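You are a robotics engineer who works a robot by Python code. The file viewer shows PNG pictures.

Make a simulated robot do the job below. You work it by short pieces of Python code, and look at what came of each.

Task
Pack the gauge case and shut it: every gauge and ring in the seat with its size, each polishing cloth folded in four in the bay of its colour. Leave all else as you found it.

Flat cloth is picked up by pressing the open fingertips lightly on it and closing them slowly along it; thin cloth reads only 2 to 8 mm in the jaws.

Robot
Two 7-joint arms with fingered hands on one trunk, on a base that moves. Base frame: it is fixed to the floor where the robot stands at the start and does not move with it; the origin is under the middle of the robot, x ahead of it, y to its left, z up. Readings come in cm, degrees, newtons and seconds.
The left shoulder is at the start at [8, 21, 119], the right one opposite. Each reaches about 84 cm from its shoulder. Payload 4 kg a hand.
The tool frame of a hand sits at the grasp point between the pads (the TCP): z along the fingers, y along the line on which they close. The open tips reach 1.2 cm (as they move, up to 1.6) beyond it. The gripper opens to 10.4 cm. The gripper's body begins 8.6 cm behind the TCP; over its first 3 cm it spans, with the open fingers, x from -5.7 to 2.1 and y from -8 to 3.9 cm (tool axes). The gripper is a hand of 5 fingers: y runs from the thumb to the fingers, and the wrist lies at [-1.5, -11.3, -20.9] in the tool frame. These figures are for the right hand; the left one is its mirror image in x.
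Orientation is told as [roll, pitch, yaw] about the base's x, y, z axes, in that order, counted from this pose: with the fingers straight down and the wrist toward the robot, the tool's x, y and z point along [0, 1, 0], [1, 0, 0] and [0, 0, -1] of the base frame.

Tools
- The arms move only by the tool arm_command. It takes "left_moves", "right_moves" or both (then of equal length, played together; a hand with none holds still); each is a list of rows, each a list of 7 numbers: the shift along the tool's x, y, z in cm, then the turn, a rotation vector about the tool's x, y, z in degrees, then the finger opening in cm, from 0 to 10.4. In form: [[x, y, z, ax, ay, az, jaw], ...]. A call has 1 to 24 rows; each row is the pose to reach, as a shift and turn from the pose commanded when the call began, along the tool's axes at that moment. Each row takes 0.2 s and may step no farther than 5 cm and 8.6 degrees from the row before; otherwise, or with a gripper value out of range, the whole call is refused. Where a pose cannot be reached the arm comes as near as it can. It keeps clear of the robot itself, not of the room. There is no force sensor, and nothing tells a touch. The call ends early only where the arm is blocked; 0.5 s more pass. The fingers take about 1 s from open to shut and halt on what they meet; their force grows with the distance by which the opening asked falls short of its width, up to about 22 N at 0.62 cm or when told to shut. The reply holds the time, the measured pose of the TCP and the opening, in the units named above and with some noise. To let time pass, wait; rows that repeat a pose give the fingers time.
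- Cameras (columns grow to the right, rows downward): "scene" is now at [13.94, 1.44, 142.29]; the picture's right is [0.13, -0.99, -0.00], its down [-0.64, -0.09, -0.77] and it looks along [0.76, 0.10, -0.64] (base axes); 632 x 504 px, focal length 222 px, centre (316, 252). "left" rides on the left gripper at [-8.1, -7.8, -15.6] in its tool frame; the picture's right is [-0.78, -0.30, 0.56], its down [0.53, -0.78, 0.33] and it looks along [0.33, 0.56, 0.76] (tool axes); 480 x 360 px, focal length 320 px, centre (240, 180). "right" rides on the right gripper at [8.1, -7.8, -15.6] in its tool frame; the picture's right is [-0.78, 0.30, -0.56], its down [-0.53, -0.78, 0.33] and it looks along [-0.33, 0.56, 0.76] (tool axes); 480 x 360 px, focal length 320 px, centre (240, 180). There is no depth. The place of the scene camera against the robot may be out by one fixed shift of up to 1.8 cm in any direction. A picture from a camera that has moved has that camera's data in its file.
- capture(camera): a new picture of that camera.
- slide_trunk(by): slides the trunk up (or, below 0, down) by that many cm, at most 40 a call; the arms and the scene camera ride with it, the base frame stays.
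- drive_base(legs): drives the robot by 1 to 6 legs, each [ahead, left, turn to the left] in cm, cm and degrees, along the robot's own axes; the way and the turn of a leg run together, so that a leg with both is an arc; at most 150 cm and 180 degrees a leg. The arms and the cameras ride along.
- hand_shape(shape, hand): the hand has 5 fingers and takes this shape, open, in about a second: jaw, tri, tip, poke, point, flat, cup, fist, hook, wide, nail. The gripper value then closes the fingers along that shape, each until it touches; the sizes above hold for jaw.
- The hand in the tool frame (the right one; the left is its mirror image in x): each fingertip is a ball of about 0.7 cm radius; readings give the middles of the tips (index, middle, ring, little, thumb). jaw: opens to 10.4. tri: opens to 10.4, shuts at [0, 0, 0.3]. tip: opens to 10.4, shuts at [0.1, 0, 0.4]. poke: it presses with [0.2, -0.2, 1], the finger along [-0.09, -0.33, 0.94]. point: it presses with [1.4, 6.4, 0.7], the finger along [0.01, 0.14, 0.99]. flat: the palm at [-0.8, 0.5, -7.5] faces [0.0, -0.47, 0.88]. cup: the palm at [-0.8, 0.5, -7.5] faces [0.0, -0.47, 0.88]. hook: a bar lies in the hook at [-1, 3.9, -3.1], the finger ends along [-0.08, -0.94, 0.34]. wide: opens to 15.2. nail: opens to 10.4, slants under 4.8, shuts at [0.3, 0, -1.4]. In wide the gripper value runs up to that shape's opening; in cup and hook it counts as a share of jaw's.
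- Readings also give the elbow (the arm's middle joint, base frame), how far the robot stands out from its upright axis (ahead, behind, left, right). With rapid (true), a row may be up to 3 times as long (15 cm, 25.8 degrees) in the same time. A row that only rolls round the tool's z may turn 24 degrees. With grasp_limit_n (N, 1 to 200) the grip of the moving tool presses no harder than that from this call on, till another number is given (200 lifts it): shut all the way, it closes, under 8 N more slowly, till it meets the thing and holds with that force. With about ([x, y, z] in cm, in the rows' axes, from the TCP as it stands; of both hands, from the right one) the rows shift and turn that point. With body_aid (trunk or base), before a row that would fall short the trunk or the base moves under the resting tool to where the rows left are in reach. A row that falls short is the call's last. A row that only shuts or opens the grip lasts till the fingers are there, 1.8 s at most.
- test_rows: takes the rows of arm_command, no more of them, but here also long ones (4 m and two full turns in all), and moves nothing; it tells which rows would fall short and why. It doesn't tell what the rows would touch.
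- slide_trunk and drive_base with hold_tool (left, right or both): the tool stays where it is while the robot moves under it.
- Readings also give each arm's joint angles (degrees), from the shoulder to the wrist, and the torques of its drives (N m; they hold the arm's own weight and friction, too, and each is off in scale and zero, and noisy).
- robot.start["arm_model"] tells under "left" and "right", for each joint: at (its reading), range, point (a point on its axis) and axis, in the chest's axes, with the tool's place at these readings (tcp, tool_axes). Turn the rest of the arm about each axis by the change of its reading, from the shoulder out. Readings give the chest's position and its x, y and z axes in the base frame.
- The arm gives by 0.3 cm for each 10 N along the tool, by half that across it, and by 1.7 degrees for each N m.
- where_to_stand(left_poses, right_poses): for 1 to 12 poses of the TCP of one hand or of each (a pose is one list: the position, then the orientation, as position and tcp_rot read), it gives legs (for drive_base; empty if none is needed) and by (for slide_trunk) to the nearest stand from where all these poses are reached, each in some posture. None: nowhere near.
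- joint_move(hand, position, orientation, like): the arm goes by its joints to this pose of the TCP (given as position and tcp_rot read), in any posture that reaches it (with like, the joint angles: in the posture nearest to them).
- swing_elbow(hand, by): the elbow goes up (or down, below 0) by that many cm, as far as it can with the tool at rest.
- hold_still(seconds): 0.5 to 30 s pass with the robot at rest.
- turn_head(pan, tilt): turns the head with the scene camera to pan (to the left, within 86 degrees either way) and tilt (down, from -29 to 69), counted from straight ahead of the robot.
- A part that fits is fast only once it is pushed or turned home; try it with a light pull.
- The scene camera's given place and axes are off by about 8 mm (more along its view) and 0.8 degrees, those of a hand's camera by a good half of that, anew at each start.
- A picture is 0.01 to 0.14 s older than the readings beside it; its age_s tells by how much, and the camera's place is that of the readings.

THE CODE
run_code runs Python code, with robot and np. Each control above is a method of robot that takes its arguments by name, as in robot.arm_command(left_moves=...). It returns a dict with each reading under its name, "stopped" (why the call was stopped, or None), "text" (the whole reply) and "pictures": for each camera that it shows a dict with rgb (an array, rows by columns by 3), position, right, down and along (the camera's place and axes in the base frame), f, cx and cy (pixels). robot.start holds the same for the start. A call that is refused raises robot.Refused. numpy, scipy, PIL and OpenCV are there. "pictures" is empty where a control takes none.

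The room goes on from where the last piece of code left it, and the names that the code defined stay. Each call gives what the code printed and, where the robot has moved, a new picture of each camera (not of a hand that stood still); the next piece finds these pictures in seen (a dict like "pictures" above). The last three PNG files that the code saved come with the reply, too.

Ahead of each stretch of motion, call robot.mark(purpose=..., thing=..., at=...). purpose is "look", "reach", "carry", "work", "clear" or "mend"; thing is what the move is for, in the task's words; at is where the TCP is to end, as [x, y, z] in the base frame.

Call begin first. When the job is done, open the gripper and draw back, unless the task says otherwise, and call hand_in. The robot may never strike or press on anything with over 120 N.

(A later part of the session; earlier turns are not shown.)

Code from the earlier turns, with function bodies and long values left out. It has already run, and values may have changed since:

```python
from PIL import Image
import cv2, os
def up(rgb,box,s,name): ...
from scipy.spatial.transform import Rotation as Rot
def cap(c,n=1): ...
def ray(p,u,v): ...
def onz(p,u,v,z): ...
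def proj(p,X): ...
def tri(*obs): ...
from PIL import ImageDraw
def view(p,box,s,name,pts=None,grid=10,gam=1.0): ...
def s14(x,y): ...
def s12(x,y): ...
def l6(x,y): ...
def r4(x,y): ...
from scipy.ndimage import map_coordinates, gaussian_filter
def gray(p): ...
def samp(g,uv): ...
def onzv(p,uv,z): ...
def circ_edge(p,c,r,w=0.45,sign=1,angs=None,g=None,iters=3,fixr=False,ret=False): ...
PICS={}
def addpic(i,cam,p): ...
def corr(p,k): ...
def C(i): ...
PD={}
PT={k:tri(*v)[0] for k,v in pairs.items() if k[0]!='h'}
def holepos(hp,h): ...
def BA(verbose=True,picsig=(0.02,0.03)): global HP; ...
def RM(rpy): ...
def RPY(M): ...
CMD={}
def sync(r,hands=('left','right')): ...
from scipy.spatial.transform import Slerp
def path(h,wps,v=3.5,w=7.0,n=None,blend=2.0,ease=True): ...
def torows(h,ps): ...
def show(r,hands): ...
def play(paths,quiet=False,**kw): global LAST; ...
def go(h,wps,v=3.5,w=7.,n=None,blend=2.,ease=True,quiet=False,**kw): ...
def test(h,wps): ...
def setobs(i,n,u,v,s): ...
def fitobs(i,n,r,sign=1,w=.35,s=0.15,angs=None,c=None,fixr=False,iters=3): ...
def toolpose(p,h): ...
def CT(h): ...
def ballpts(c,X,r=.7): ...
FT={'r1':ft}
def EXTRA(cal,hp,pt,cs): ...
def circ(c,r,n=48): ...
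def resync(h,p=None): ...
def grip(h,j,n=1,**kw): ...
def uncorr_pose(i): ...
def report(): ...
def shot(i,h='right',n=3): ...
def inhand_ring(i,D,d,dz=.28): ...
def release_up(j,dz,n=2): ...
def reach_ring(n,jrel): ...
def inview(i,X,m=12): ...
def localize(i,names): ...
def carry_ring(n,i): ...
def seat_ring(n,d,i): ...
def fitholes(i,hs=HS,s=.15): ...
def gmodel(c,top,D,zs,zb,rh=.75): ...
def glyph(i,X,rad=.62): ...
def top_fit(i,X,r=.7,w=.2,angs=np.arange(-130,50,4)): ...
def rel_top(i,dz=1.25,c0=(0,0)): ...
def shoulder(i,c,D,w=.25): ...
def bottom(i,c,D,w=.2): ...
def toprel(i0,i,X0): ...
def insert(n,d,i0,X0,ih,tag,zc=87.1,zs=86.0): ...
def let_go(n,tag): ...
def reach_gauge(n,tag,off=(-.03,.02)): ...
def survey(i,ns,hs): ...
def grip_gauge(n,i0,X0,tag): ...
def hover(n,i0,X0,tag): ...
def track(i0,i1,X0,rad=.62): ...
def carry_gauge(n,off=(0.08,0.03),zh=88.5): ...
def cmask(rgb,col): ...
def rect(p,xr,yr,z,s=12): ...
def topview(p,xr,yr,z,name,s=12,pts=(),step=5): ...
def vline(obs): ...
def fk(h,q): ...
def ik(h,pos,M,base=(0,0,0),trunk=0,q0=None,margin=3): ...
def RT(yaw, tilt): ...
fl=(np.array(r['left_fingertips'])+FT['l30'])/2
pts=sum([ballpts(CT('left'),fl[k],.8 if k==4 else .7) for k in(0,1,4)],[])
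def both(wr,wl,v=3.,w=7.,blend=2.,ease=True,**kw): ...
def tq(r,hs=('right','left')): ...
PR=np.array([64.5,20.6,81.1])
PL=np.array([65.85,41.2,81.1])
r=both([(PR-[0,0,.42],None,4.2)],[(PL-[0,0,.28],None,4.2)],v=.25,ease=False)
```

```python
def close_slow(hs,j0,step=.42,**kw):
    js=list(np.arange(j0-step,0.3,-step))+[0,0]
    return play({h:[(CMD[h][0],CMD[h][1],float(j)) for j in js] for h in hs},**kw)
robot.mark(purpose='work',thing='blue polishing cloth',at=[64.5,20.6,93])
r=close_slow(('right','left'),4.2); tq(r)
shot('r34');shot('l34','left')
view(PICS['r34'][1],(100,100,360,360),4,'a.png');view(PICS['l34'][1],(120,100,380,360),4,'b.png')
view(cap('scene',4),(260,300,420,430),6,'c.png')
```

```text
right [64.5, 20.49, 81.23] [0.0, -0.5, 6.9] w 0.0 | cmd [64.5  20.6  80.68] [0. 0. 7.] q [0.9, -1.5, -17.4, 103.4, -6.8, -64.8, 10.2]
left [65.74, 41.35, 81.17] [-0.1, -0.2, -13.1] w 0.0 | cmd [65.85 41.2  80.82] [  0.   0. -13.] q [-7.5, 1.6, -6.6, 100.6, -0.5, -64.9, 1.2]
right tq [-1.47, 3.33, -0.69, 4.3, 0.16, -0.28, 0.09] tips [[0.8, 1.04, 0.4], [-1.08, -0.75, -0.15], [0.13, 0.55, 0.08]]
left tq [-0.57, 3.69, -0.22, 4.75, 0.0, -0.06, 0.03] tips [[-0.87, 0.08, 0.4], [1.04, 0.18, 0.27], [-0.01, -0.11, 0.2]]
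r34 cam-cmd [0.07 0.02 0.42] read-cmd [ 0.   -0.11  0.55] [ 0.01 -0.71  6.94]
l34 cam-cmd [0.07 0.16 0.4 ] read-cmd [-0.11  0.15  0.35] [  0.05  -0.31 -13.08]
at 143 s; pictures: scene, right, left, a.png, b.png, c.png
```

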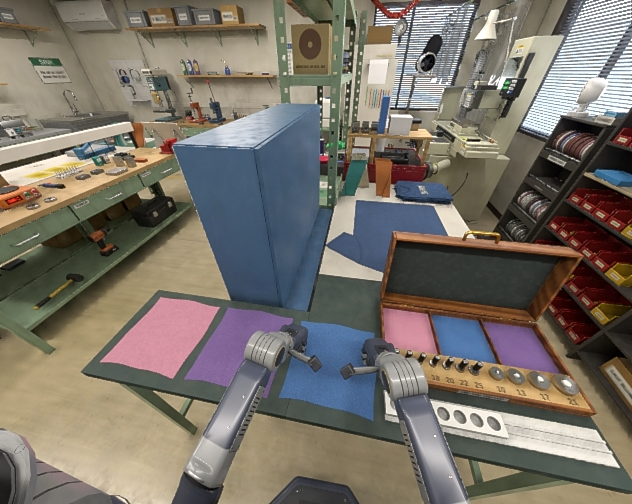

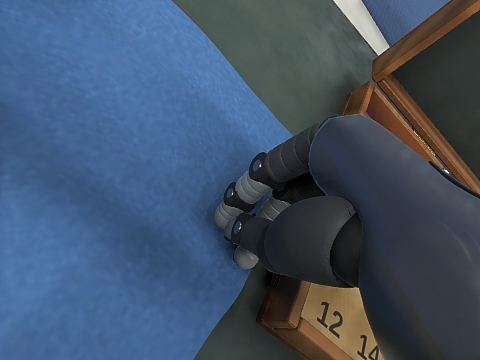

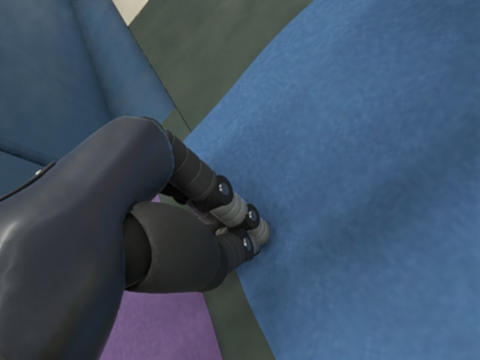

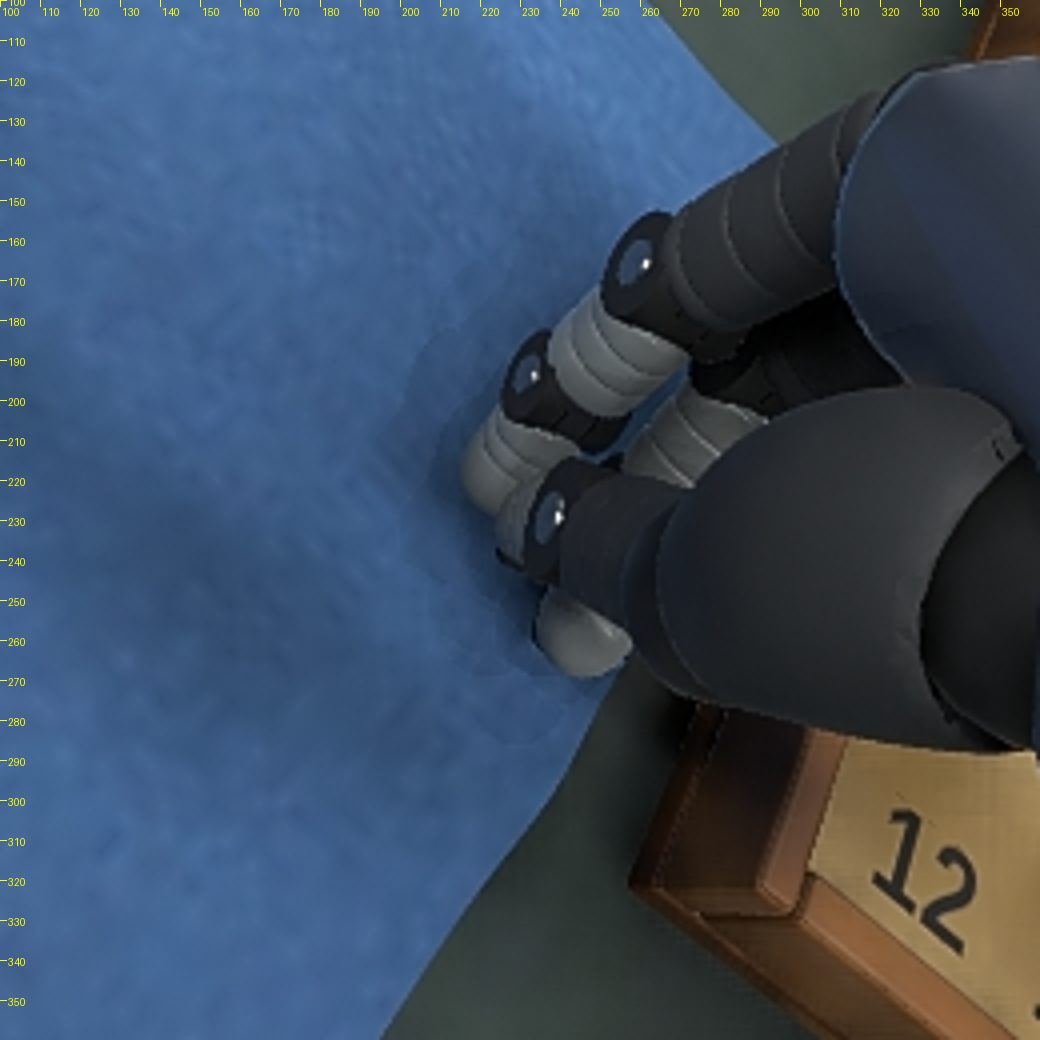

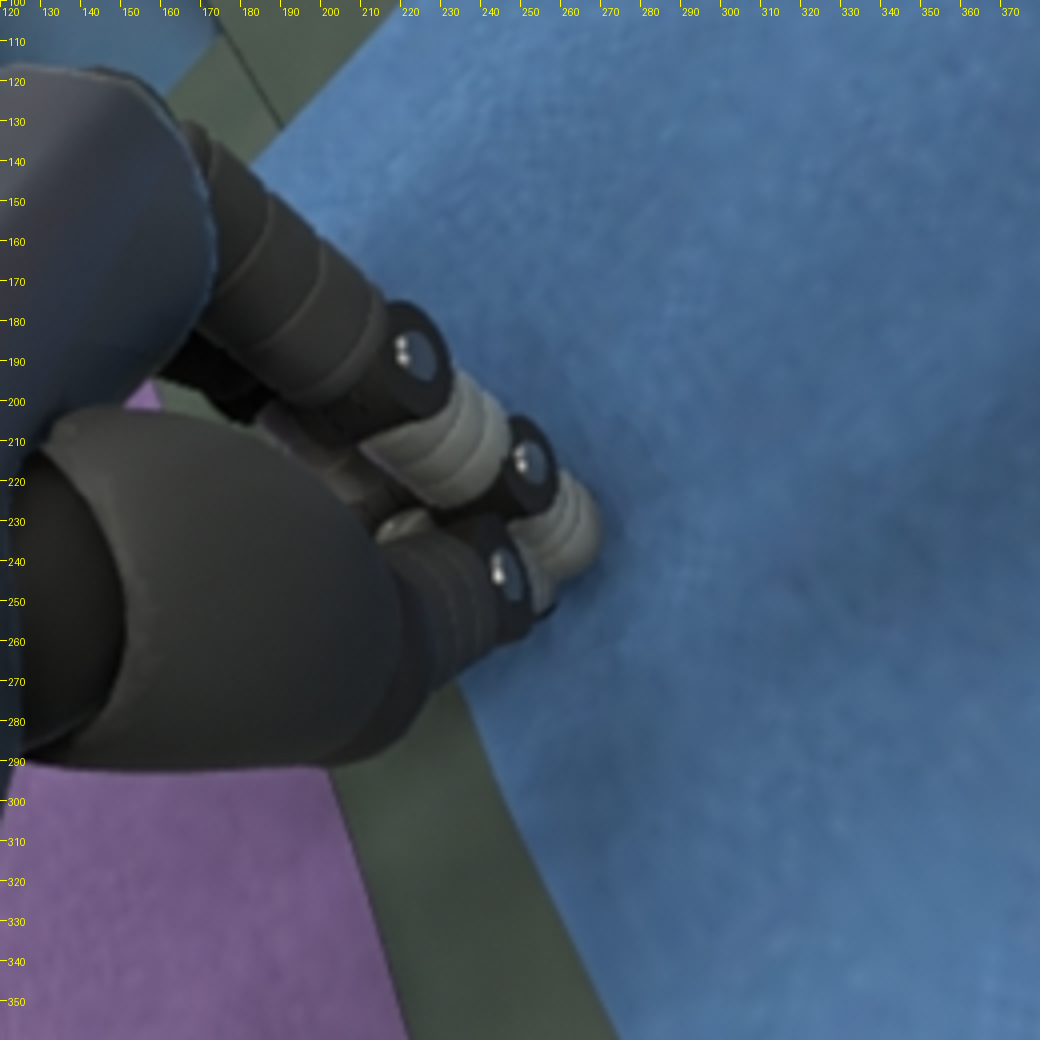

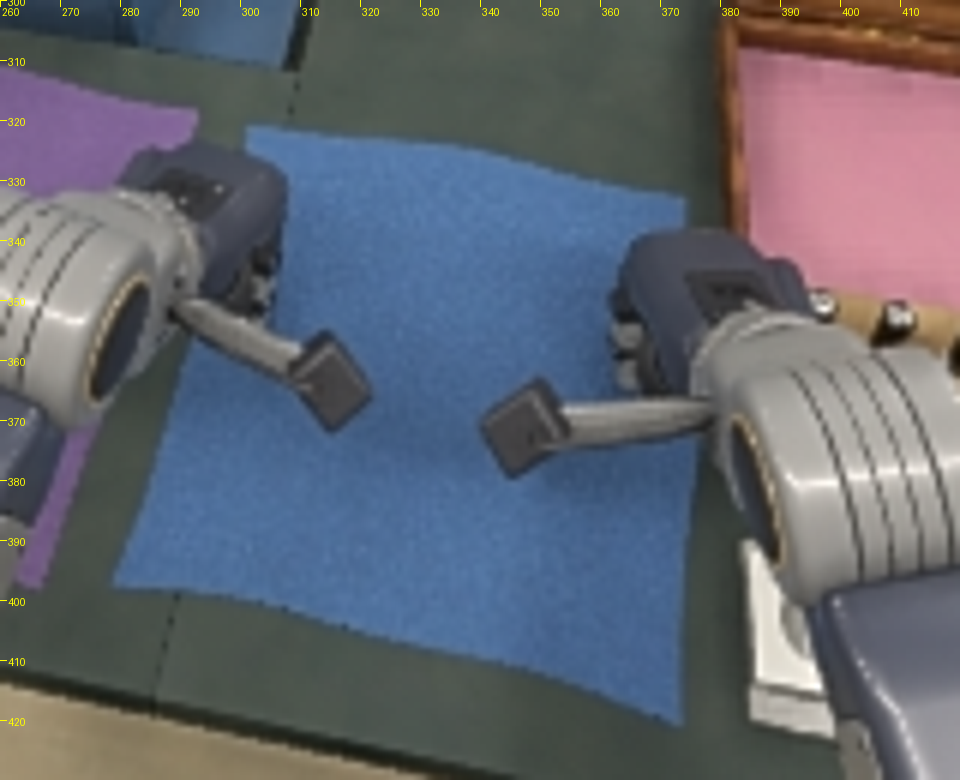

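```python
def hp_(im):
    g=np.asarray(im).astype(float).mean(2); return np.clip(128+12*(gaussian_filter(g,1)-gaussian_filter(g,8)),0,255).astype(np.uint8)
out=[]
for a,b,xr,yr in(('r33','r34',(54,80),(14,36)),('l33','l34',(54,80),(26,48))):
    A=rect(C(a),xr,yr,80.2,20);B=rect(C(b),xr,yr,80.2,20)
    fl=cv2.calcOpticalFlowFarneback(hp_(A),hp_(B),None,.5,3,45,5,7,1.5,0)
    im=Image.fromarray(((A.astype(int)+B)//2).astype(np.uint8)).resize((A.shape[1]*3//2,A.shape[0]*3//2)); d=ImageDraw.Draw(im)
    m=cmask(A,'blue')&cmask(B,'blue')
    for v in range(10,A.shape[0],25):
        for u in range(10,A.shape[1],25):
            if m[max(v-8,0):v+8,max(u-8,0):u+8].all():
                f=fl[v,u]; d.line([u*1.5,v*1.5,(u+3*f[0])*1.5,(v+3*f[1])*1.5],fill='yellow'); d.ellipse([u*1.5-1,v*1.5-1,u*1.5+1,v*1.5+1],fill='red')
    out.append(np.array(im))
Image.fromarray(np.hstack(out[::-1])).save('a.png')
A=np.array(topview(C('s2'),(48,82),(14,50),80.3,None,s=18)); addpic('s3','scene',cap('scene',4));PD['s3']=np.zeros(6)
B=np.array(topview(C('s3'),(48,82),(14,50),80.3,None,s=18)); Image.fromarray(np.hstack([A,B])).save('b.png')
```

```text
at 145 s; pictures: a.png, b.png
```

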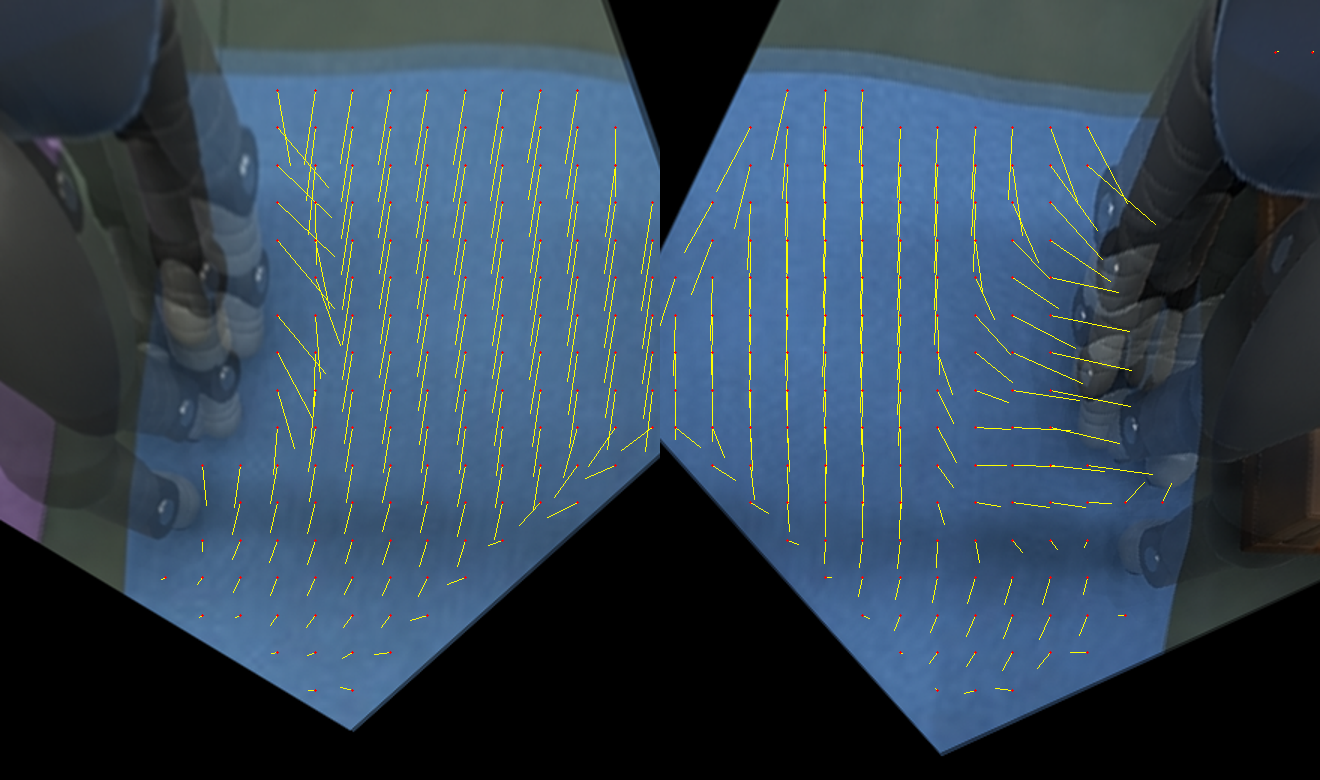

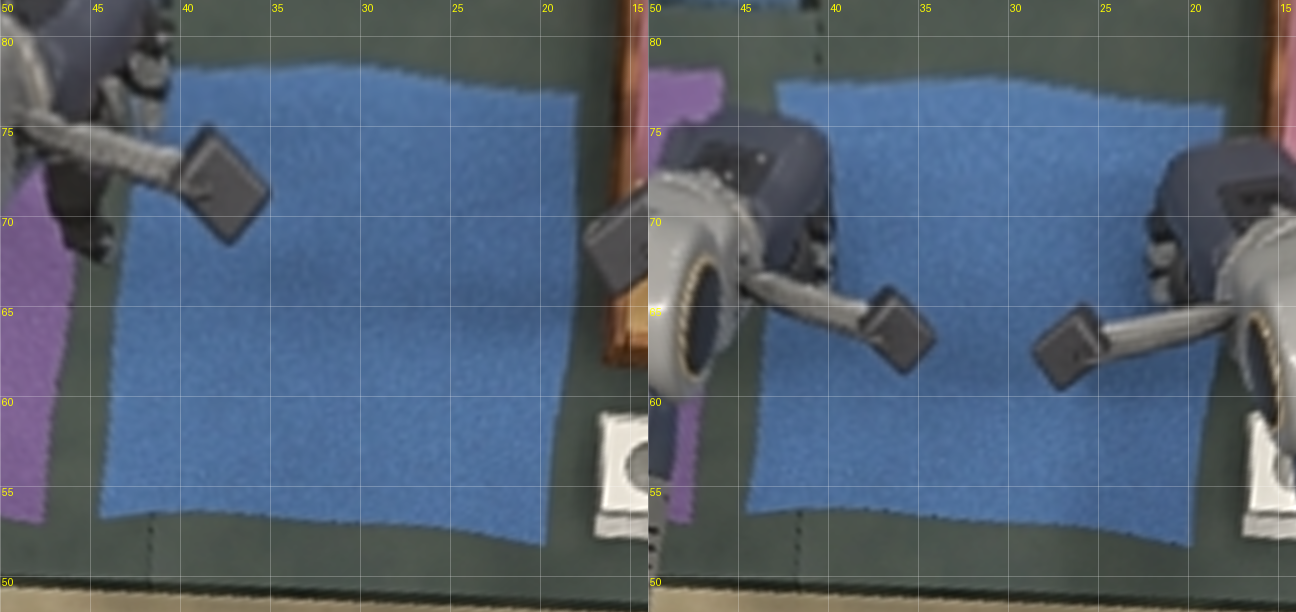

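```python
robot.mark(purpose='mend',thing='blue polishing cloth',at=[64.4,21.2,80.8])
PR=np.array([64.4,21.2,80.75]);PL=np.array([65.7,41.3,80.8])
def ramp(h,keys):
    """keys: list of (pos,rpy,jaw,rows) -> linear rows"""
    out=[];p0,M0,j0=CMD[h]
    for p,o,j,n in keys:
        p=p0 if p is None else np.array(p,float); M=M0 if o is None else (np.array(o) if np.ndim(o)==2 else RM(o)); j=j0 if j is None else j
        sl=Slerp([0,1],Rot.from_matrix(np.array([M0,M])))
        for k in range(1,n+1): u=k/n; out.append((p0+(p-p0)*u,sl([u]).as_matrix()[0],float(j0+(j-j0)*u)))
        p0,M0,j0=p,M,j
    return out
r=play({'right':ramp('right',[(CMD['right'][0]+[0,0,1.4],None,2.0,2),(PR+[0,0,1.6],[0,0,5],9.6,4),(PR+[0,0,.6],None,None,2),(PR,None,None,2)]),
        'left':ramp('left',[(CMD['left'][0]+[0,0,1.4],None,2.0,2),(PL+[0,0,1.6],[0,0,-11],9.6,4),(PL+[0,0,.6],None,None,2),(PL,None,None,2)])}); tq(r)
shot('r35');shot('l35','left')
def close_part(hs,j1,step=.5):
    n=int(round((CMD[hs[0]][2]-j1)/step))
    return play({h:ramp(h,[(CMD[h][0]+[0,0,0.0],None,j1,n)]) for h in hs})
r=close_part(('right','left'),5.1,.75); tq(r); print(r['clock'])
shot('r36');shot('l36','left')
view(PICS['r36'][1],(60,60,360,360),3,'a.png');view(PICS['l36'][1],(120,60,420,360),3,'b.png')
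view(cap('scene',4),(260,300,420,430),6,'c.png')
```

```text
right [64.27, 21.1, 81.19] [0.0, -0.3, 5.2] w 9.55 | cmd [64.4  21.2  80.75] [0. 0. 5.] q [-0.3, -1.2, -18.4, 103.0, -9.2, -65.5, 14.4]
left [65.46, 41.49, 81.19] [-0.1, -0.2, -11.1] w 9.64 | cmd [65.7 41.3 80.8] [  0.   0. -11.] q [-7.9, 1.1, -6.9, 101.1, -2.2, -65.0, 4.0]
right tq [-0.93, 5.18, 0.46, 5.24, -0.29, 0.25, 0.15] tips [[0.84, 5.39, 0.37], [-0.87, 5.56, 0.35], [0.04, -5.61, 0.33]]
left tq [-0.61, 3.77, -0.09, 4.7, -0.16, 0.5, 0.11] tips [[-0.89, 5.4, 0.49], [0.96, 5.52, 0.34], [-0.05, -5.53, 0.29]]
r35 cam-cmd [0.03 0.06 0.36] read-cmd [-0.13 -0.1   0.44] [-0.07 -0.5   5.18]
l35 cam-cmd [0.02 0.16 0.4 ] read-cmd [-0.24  0.19  0.39] [  0.02  -0.35 -11.17]
right [64.26, 21.09, 81.22] [0.0, -0.3, 5.2] w 7.14 | cmd [64.4  21.2  80.75] [0. 0. 5.] q [-0.3, -1.1, -18.5, 103.1, -9.2, -65.6, 14.4]
left [65.67, 41.5, 81.26] [-0.1, -0.2, -11.2] w 6.9 | cmd [65.7 41.3 80.8] [  0.   0. -11.] q [-7.9, 1.2, -6.9, 101.0, -2.2, -65.0, 3.9]
right tq [-1.03, 5.39, 0.53, 5.14, -0.41, 0.41, 0.14] tips [[0.87, 5.65, 0.31], [-0.79, 4.26, 0.42], [0.04, -3.78, 0.32]]
left tq [-0.43, 3.33, -0.05, 4.46, -0.15, 0.12, 0.02] tips [[-0.88, 5.63, 0.36], [0.82, 3.54, 0.44], [0.0, -3.68, 0.32]]
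149.2
r36 cam-cmd [0.01 0.05 0.4 ] read-cmd [-0.14 -0.11  0.47] [-0.08 -0.45  5.18]
l36 cam-cmd [-0.05 -0.01  0.39] read-cmd [-0.03  0.2   0.46] [ -0.02  -0.29 -11.25]
at 149 s; pictures: scene, right, left, a.png, b.png, c.png
```

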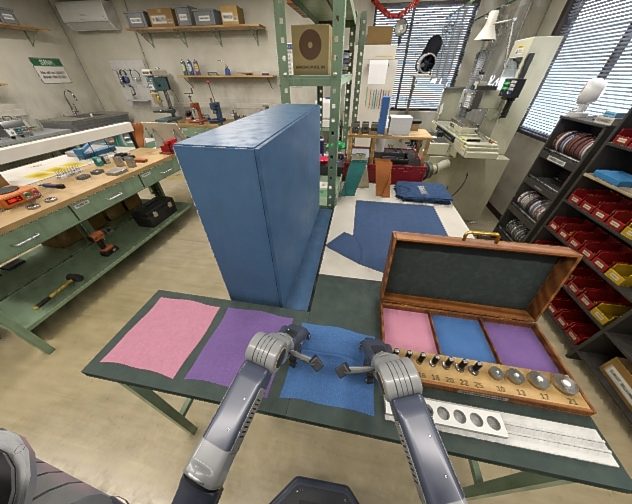

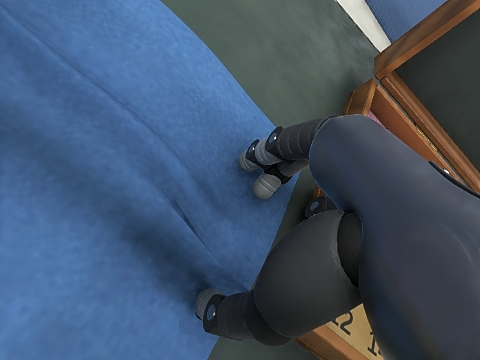

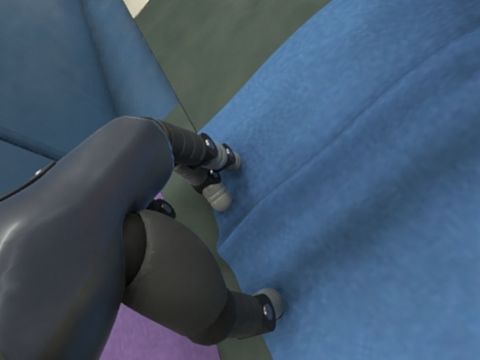

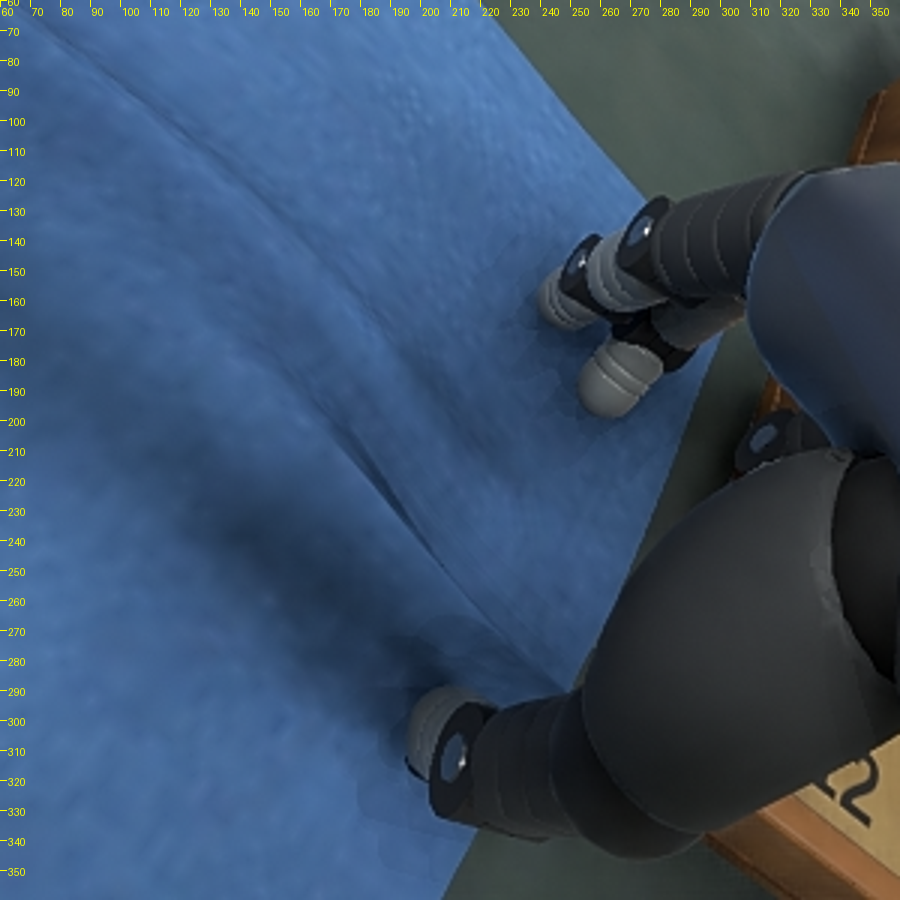

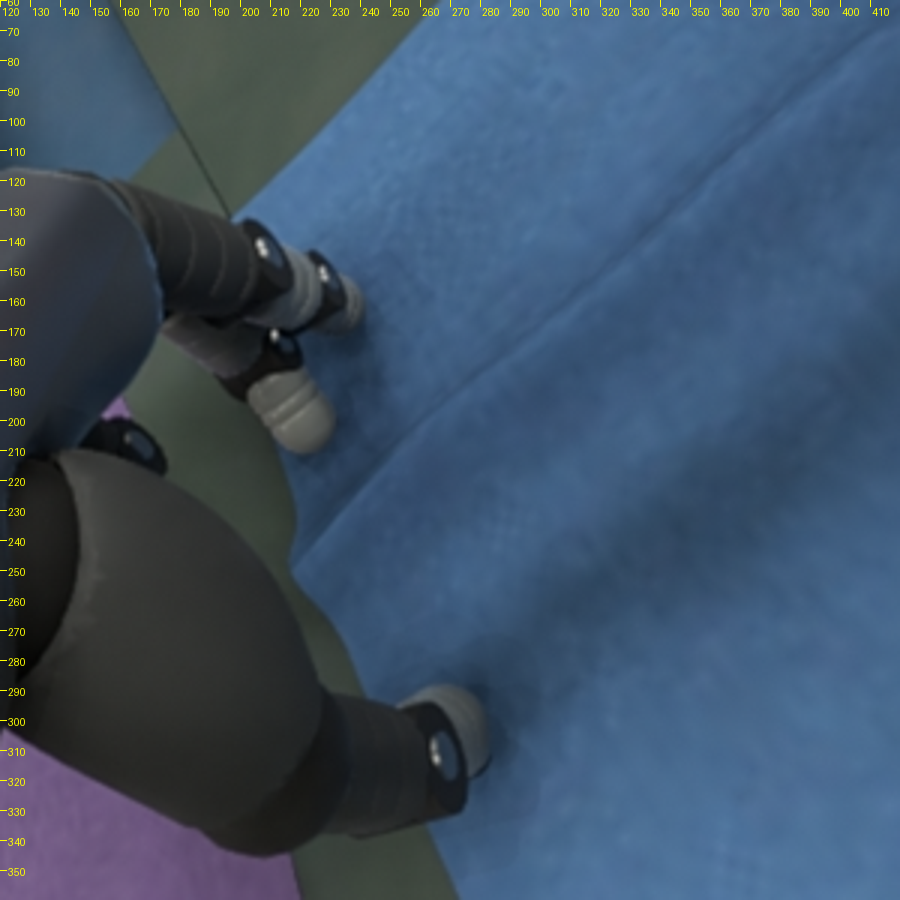

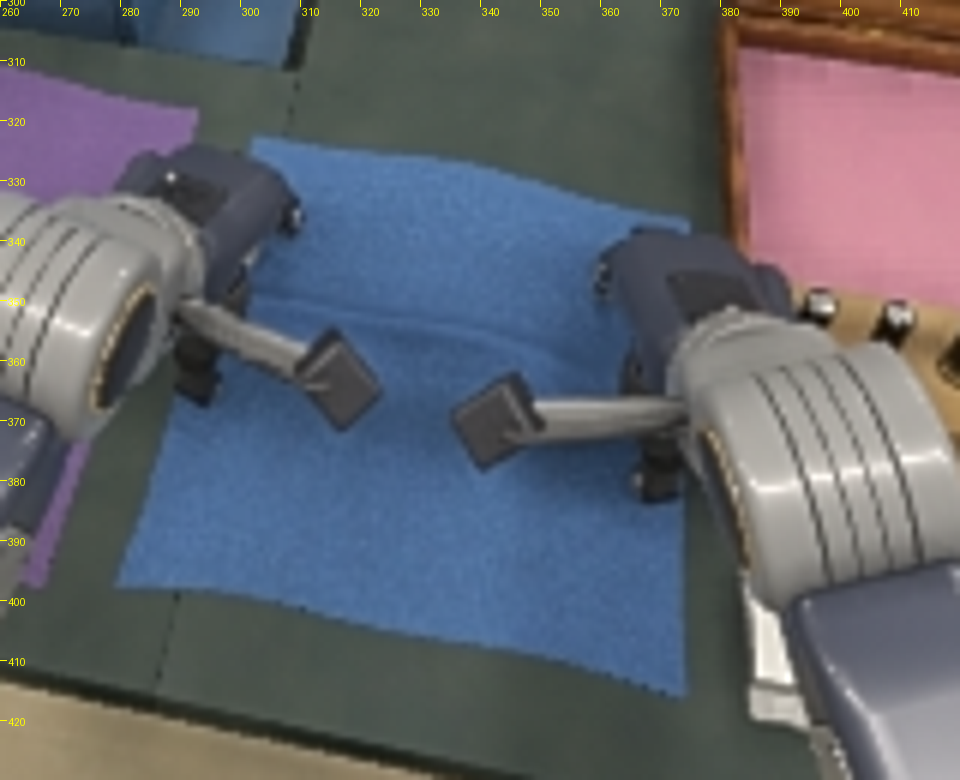

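```python
r=play({h:ramp(h,[(CMD[h][0]+[0,0,0.12],None,2.4,5)]) for h in('right','left')}); tq(r); print(r['clock'])
shot('r37');shot('l37','left')
view(PICS['r37'][1],(60,60,360,360),3,'a.png');view(PICS['l37'][1],(120,60,420,360),3,'b.png')
view(cap('scene',4),(260,300,420,430),6,'c.png')
```

```text
right [64.13, 21.27, 81.09] [0.2, 0.0, 5.1] w 1.75 | cmd [64.4  21.2  80.87] [0. 0. 5.] q [-0.2, -1.2, -18.4, 103.1, -9.0, -65.9, 14.3]
left [65.48, 41.45, 81.16] [-0.1, 0.0, -11.2] w 2.14 | cmd [65.7  41.3  80.92] [  0.   0. -11.] q [-7.9, 1.1, -6.8, 101.2, -2.2, -65.4, 3.9]
right tq [-0.97, 5.12, 0.14, 6.93, -0.32, 0.36, 0.08] tips [[0.84, 1.29, 0.23], [-0.94, 1.31, 0.26], [0.09, -0.38, -0.12]]
left tq [-0.55, 4.54, -0.09, 5.39, -0.18, 0.48, 0.02] tips [[-0.83, 1.63, 0.28], [0.85, 1.69, 0.29], [0.06, -1.51, 0.22]]
153.3
r37 cam-cmd [-0.12 -0.12  0.24] read-cmd [-0.27  0.07  0.22] [-0.03 -0.04  5.27]
l37 cam-cmd [0.   0.16 0.25] read-cmd [-0.22  0.15  0.24] [ -0.08  -0.03 -11.16]
at 154 s; pictures: scene, right, left, a.png, b.png, c.png
```

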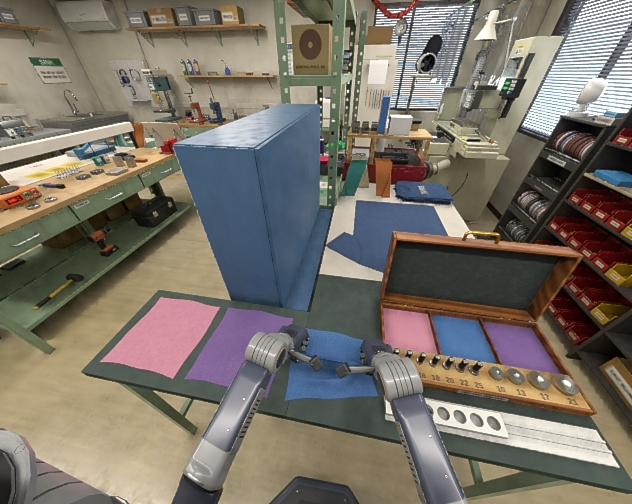

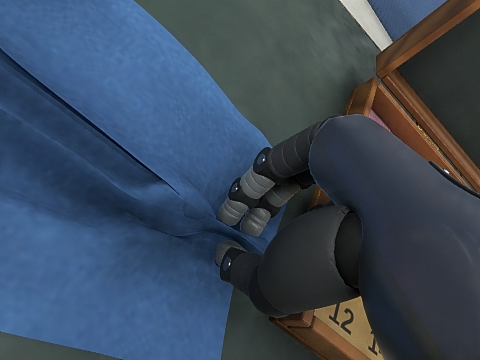

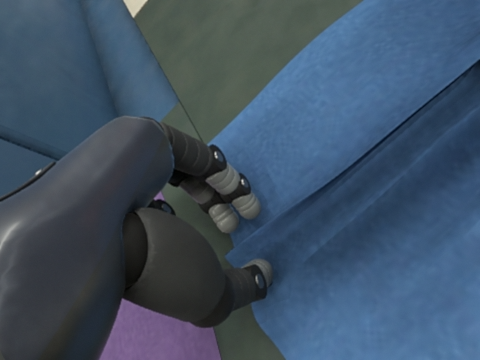

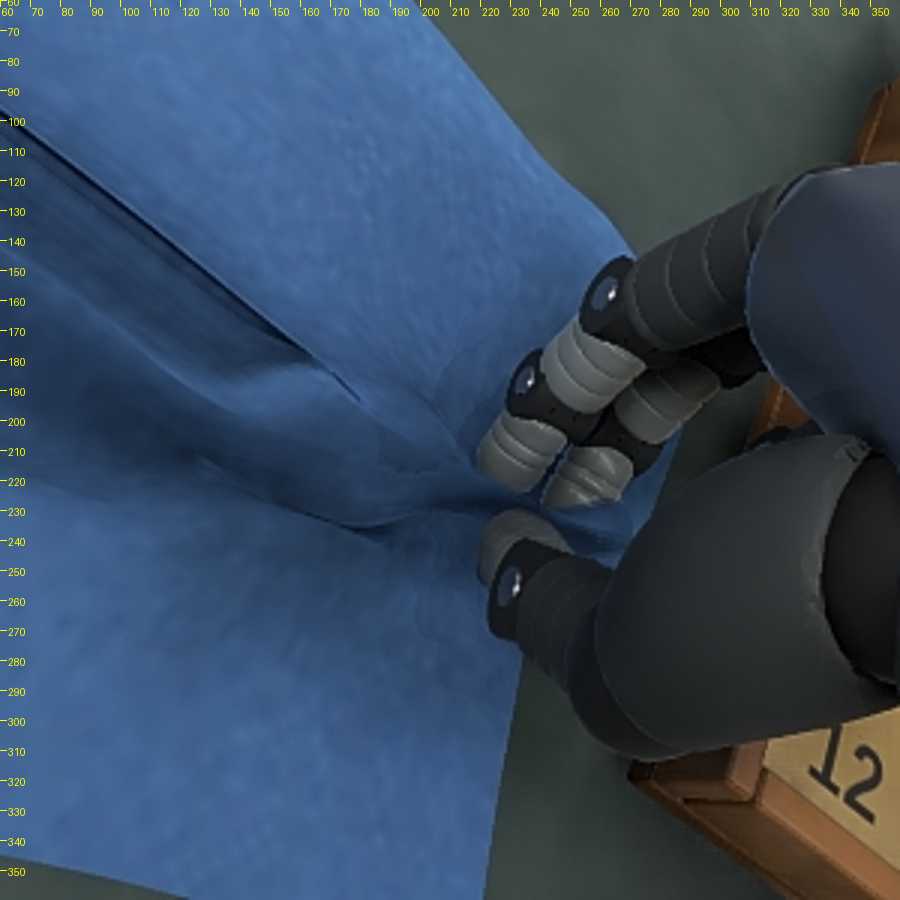

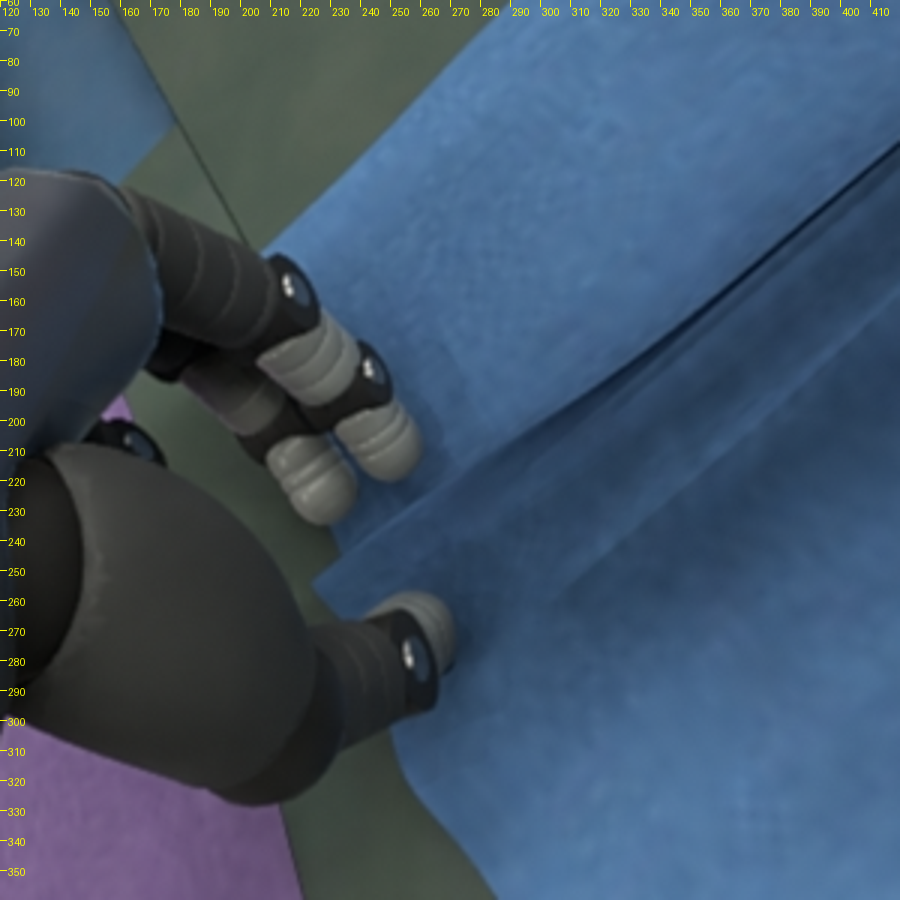

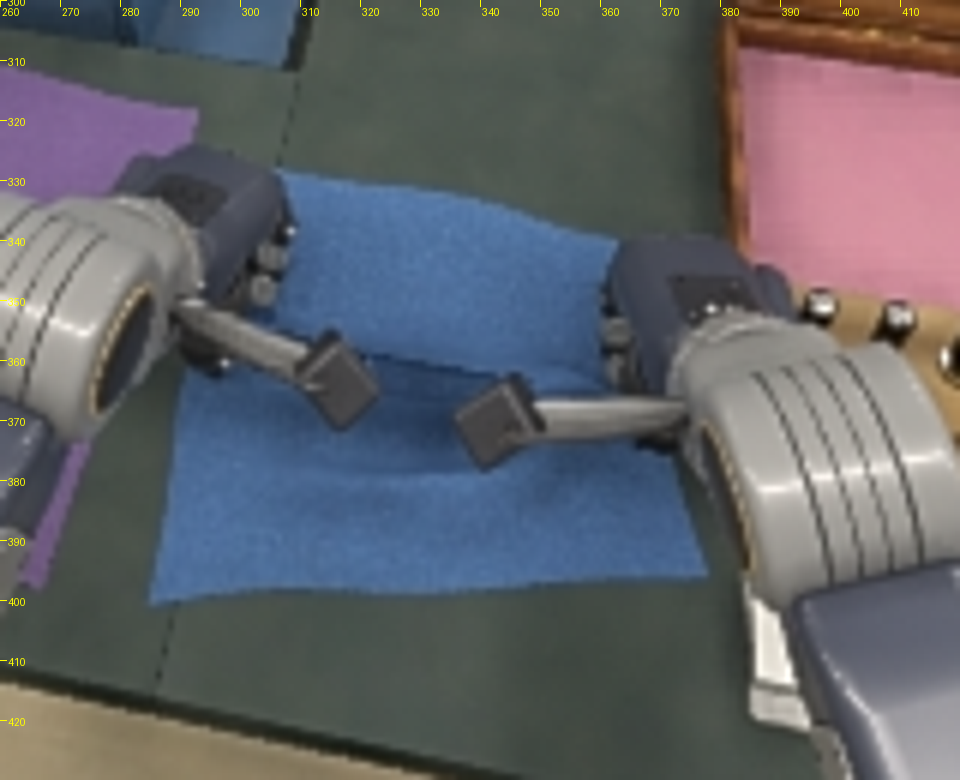

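```python
def sshot(i,n=4):
    addpic(i,'scene',cap('scene',n)); PD[i]=np.zeros(6); return C(i)
sshot('s4')
def multi(ids,xr,yr,name,z=80.3,s=16,pts=()):
    Image.fromarray(np.hstack([np.array(topview(C(i),xr,yr,z,None,s=s,pts=pts)) for i in ids])).save(name)
multi(('s4','l37'),(48,82),(14,50),'a.png',s=20,pts=[CMD['left'][0],CMD['right'][0]])
```

```text
at 154 s; pictures: a.png
```

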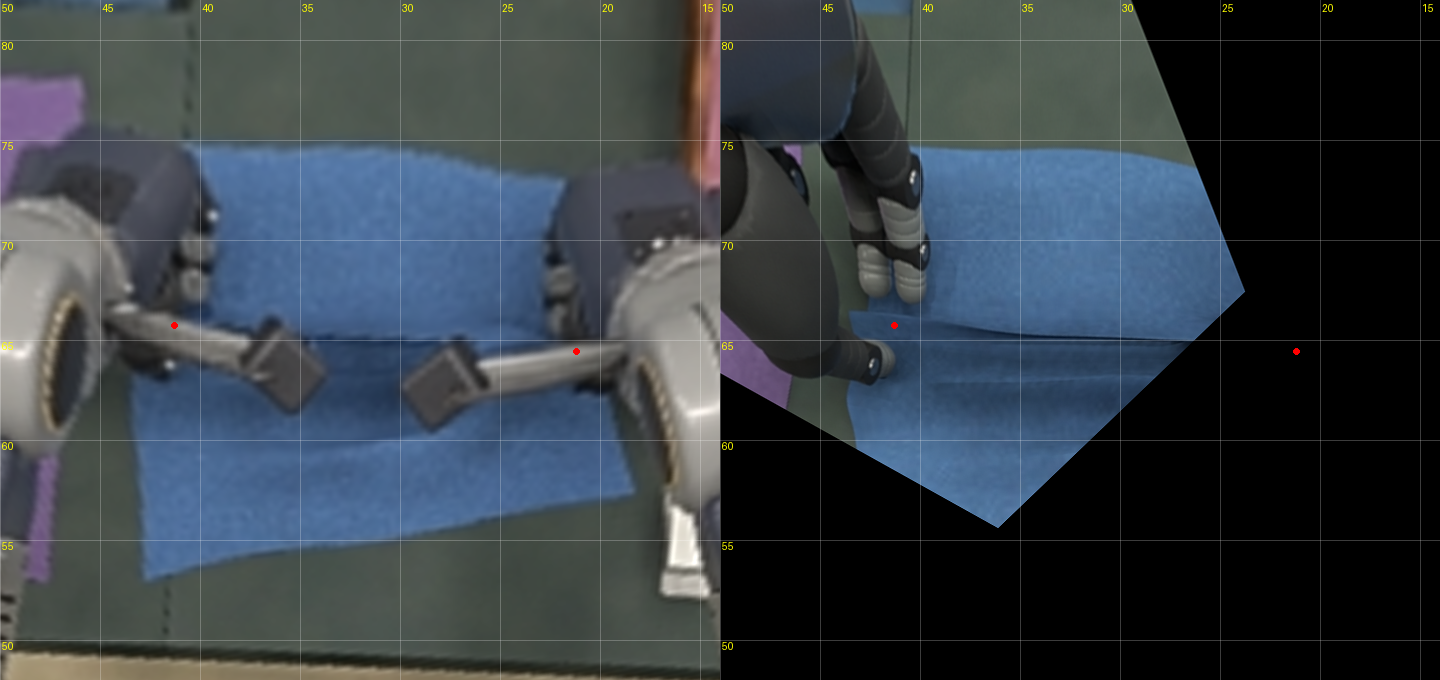

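```python
PL=np.array([64.1,40.9,80.85]); oL=[0,-1.0,-11]
robot.mark(purpose='mend',thing='blue polishing cloth',at=list(PL))
r=play({'left':ramp('left',[(CMD['left'][0]+[0,0,1.1],None,4.5,2),(PL+[0,0,1.2],oL,8.4,3),(PL+[0,0,.5],None,None,2),(PL,None,None,2)])}); tq(r,('left',))
r=play({'left':ramp('left',[(PL+[0,0,.06],None,3.0,9)])}); tq(r,('left',)); print(r['clock'])
shot('l38','left'); sshot('s5')
multi(('s5','l38'),(48,82),(14,50),'a.png',s=20,pts=[CMD['left'][0],CMD['right'][0]])
```

```text
left [63.87, 41.0, 81.13] [-0.3, -1.1, -11.1] w 8.51 | cmd [64.1  40.9  80.85] [  0.  -1. -11.] q [-8.6, -2.4, -7.5, 104.0, -3.6, -63.6, 5.5]
left tq [-0.37, 4.32, 0.25, 5.34, -0.17, 0.63, -0.01] tips [[-0.93, 4.85, 0.38], [0.86, 4.81, 0.43], [-0.01, -5.12, 0.26]]
left [63.95, 41.06, 81.02] [-0.3, -1.1, -11.1] w 1.9 | cmd [64.1  40.9  80.91] [ -0.  -1. -11.] q [-8.5, -2.6, -7.5, 103.9, -3.6, -63.3, 5.5]
left tq [-0.45, 4.37, 0.03, 6.81, -0.17, 0.87, 0.03] tips [[-0.8, 1.46, 0.17], [0.92, 1.31, 0.08], [-0.18, -0.39, -0.17]]
161.6
l38 cam-cmd [-0.07  0.2   0.09] read-cmd [-0.15  0.16  0.11] [ -0.17  -1.19 -11.1 ]
at 162 s; pictures: scene, left, a.png
```

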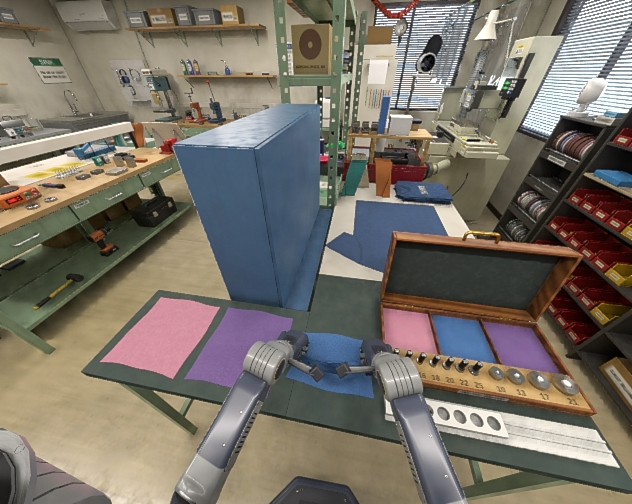

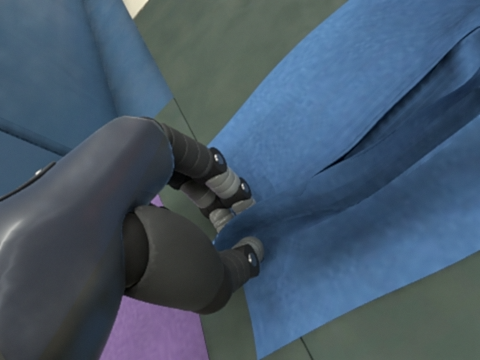

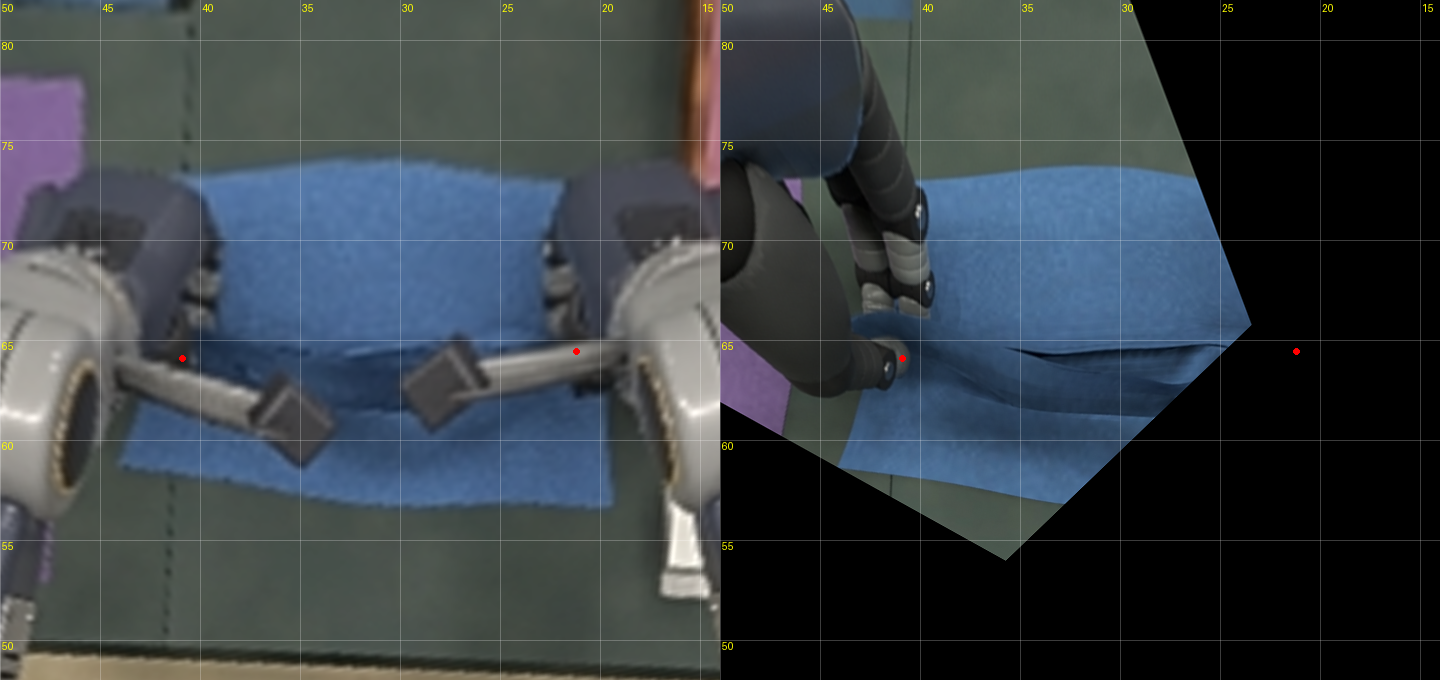

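```python
robot.mark(purpose='work',thing='blue polishing cloth',at=[64.4,21.2,89])
r=play({h:ramp(h,[(CMD[h][0]+[0,0,.1],None,0,2)]) for h in('right','left')}); tq(r)
r=both([([64.4,21.0,88.5],None,0)],[([64.5,41.1,88.5],[0,0,-11],0)],v=1.4); tq(r)
shot('r39');shot('l39','left');sshot('s6')
view(PICS['s6'][1],(260,300,420,430),7,'c.png')
view(PICS['r39'][1],(0,0,360,360),3,'a.png',grid=20);view(PICS['l39'][1],(120,0,480,360),3,'b.png',grid=20)
```

```text
right [64.19, 21.19, 81.13] [0.2, 0.0, 5.1] w 0.81 | cmd [64.4  21.2  80.97] [0. 0. 5.] q [-0.2, -1.1, -18.4, 103.2, -9.0, -66.1, 14.3]
left [63.96, 41.07, 81.17] [-0.3, -1.1, -11.1] w 1.07 | cmd [64.1  40.9  81.01] [ -0.  -1. -11.] q [-8.6, -2.7, -7.6, 104.2, -3.7, -63.5, 5.5]
right tq [-1.07, 5.92, 0.3, 6.79, -0.35, 0.4, 0.12] tips [[0.8, 0.97, 0.23], [-0.85, 0.98, 0.36], [0.04, -0.53, 0.13]]
left tq [-0.58, 4.61, -0.12, 6.57, -0.2, 0.88, 0.02] tips [[-0.75, 1.17, 0.29], [0.89, 0.85, 0.11], [-0.14, -0.09, -0.11]]
right [64.17, 21.17, 88.5] [0.2, 0.1, 5.2] w 0.64 | cmd [64.4 21.  88.5] [0. 0. 5.] q [-1.1, 5.7, -18.7, 112.6, -7.1, -82.0, 13.7]
left [64.28, 41.38, 88.6] [-0.2, -0.1, -11.0] w 0.45 | cmd [64.5 41.1 88.5] [  0.   0. -11.] q [-8.6, 5.0, -7.5, 112.9, -2.4, -80.8, 4.9]
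right tq [-0.56, 7.34, 1.1, 6.84, -0.72, 0.66, 0.11] tips [[0.77, 1.01, 0.42], [-1.01, 0.91, 0.26], [-0.05, -0.5, 0.14]]
left tq [0.21, 5.34, 0.75, 5.81, -0.47, 0.79, -0.04] tips [[-0.8, 1.02, 0.48], [0.89, 0.73, 0.19], [-0.27, -0.23, -0.03]]
r39 cam-cmd [-0.1   0.13  0.13] read-cmd [-0.23  0.17  0.  ] [0.09 0.09 5.3 ]
l39 cam-cmd [-0.15  0.28  0.13] read-cmd [-0.22  0.28  0.1 ] [ -0.07  -0.14 -11.14]
at 166 s; pictures: scene, right, left, c.png, a.png, b.png
```

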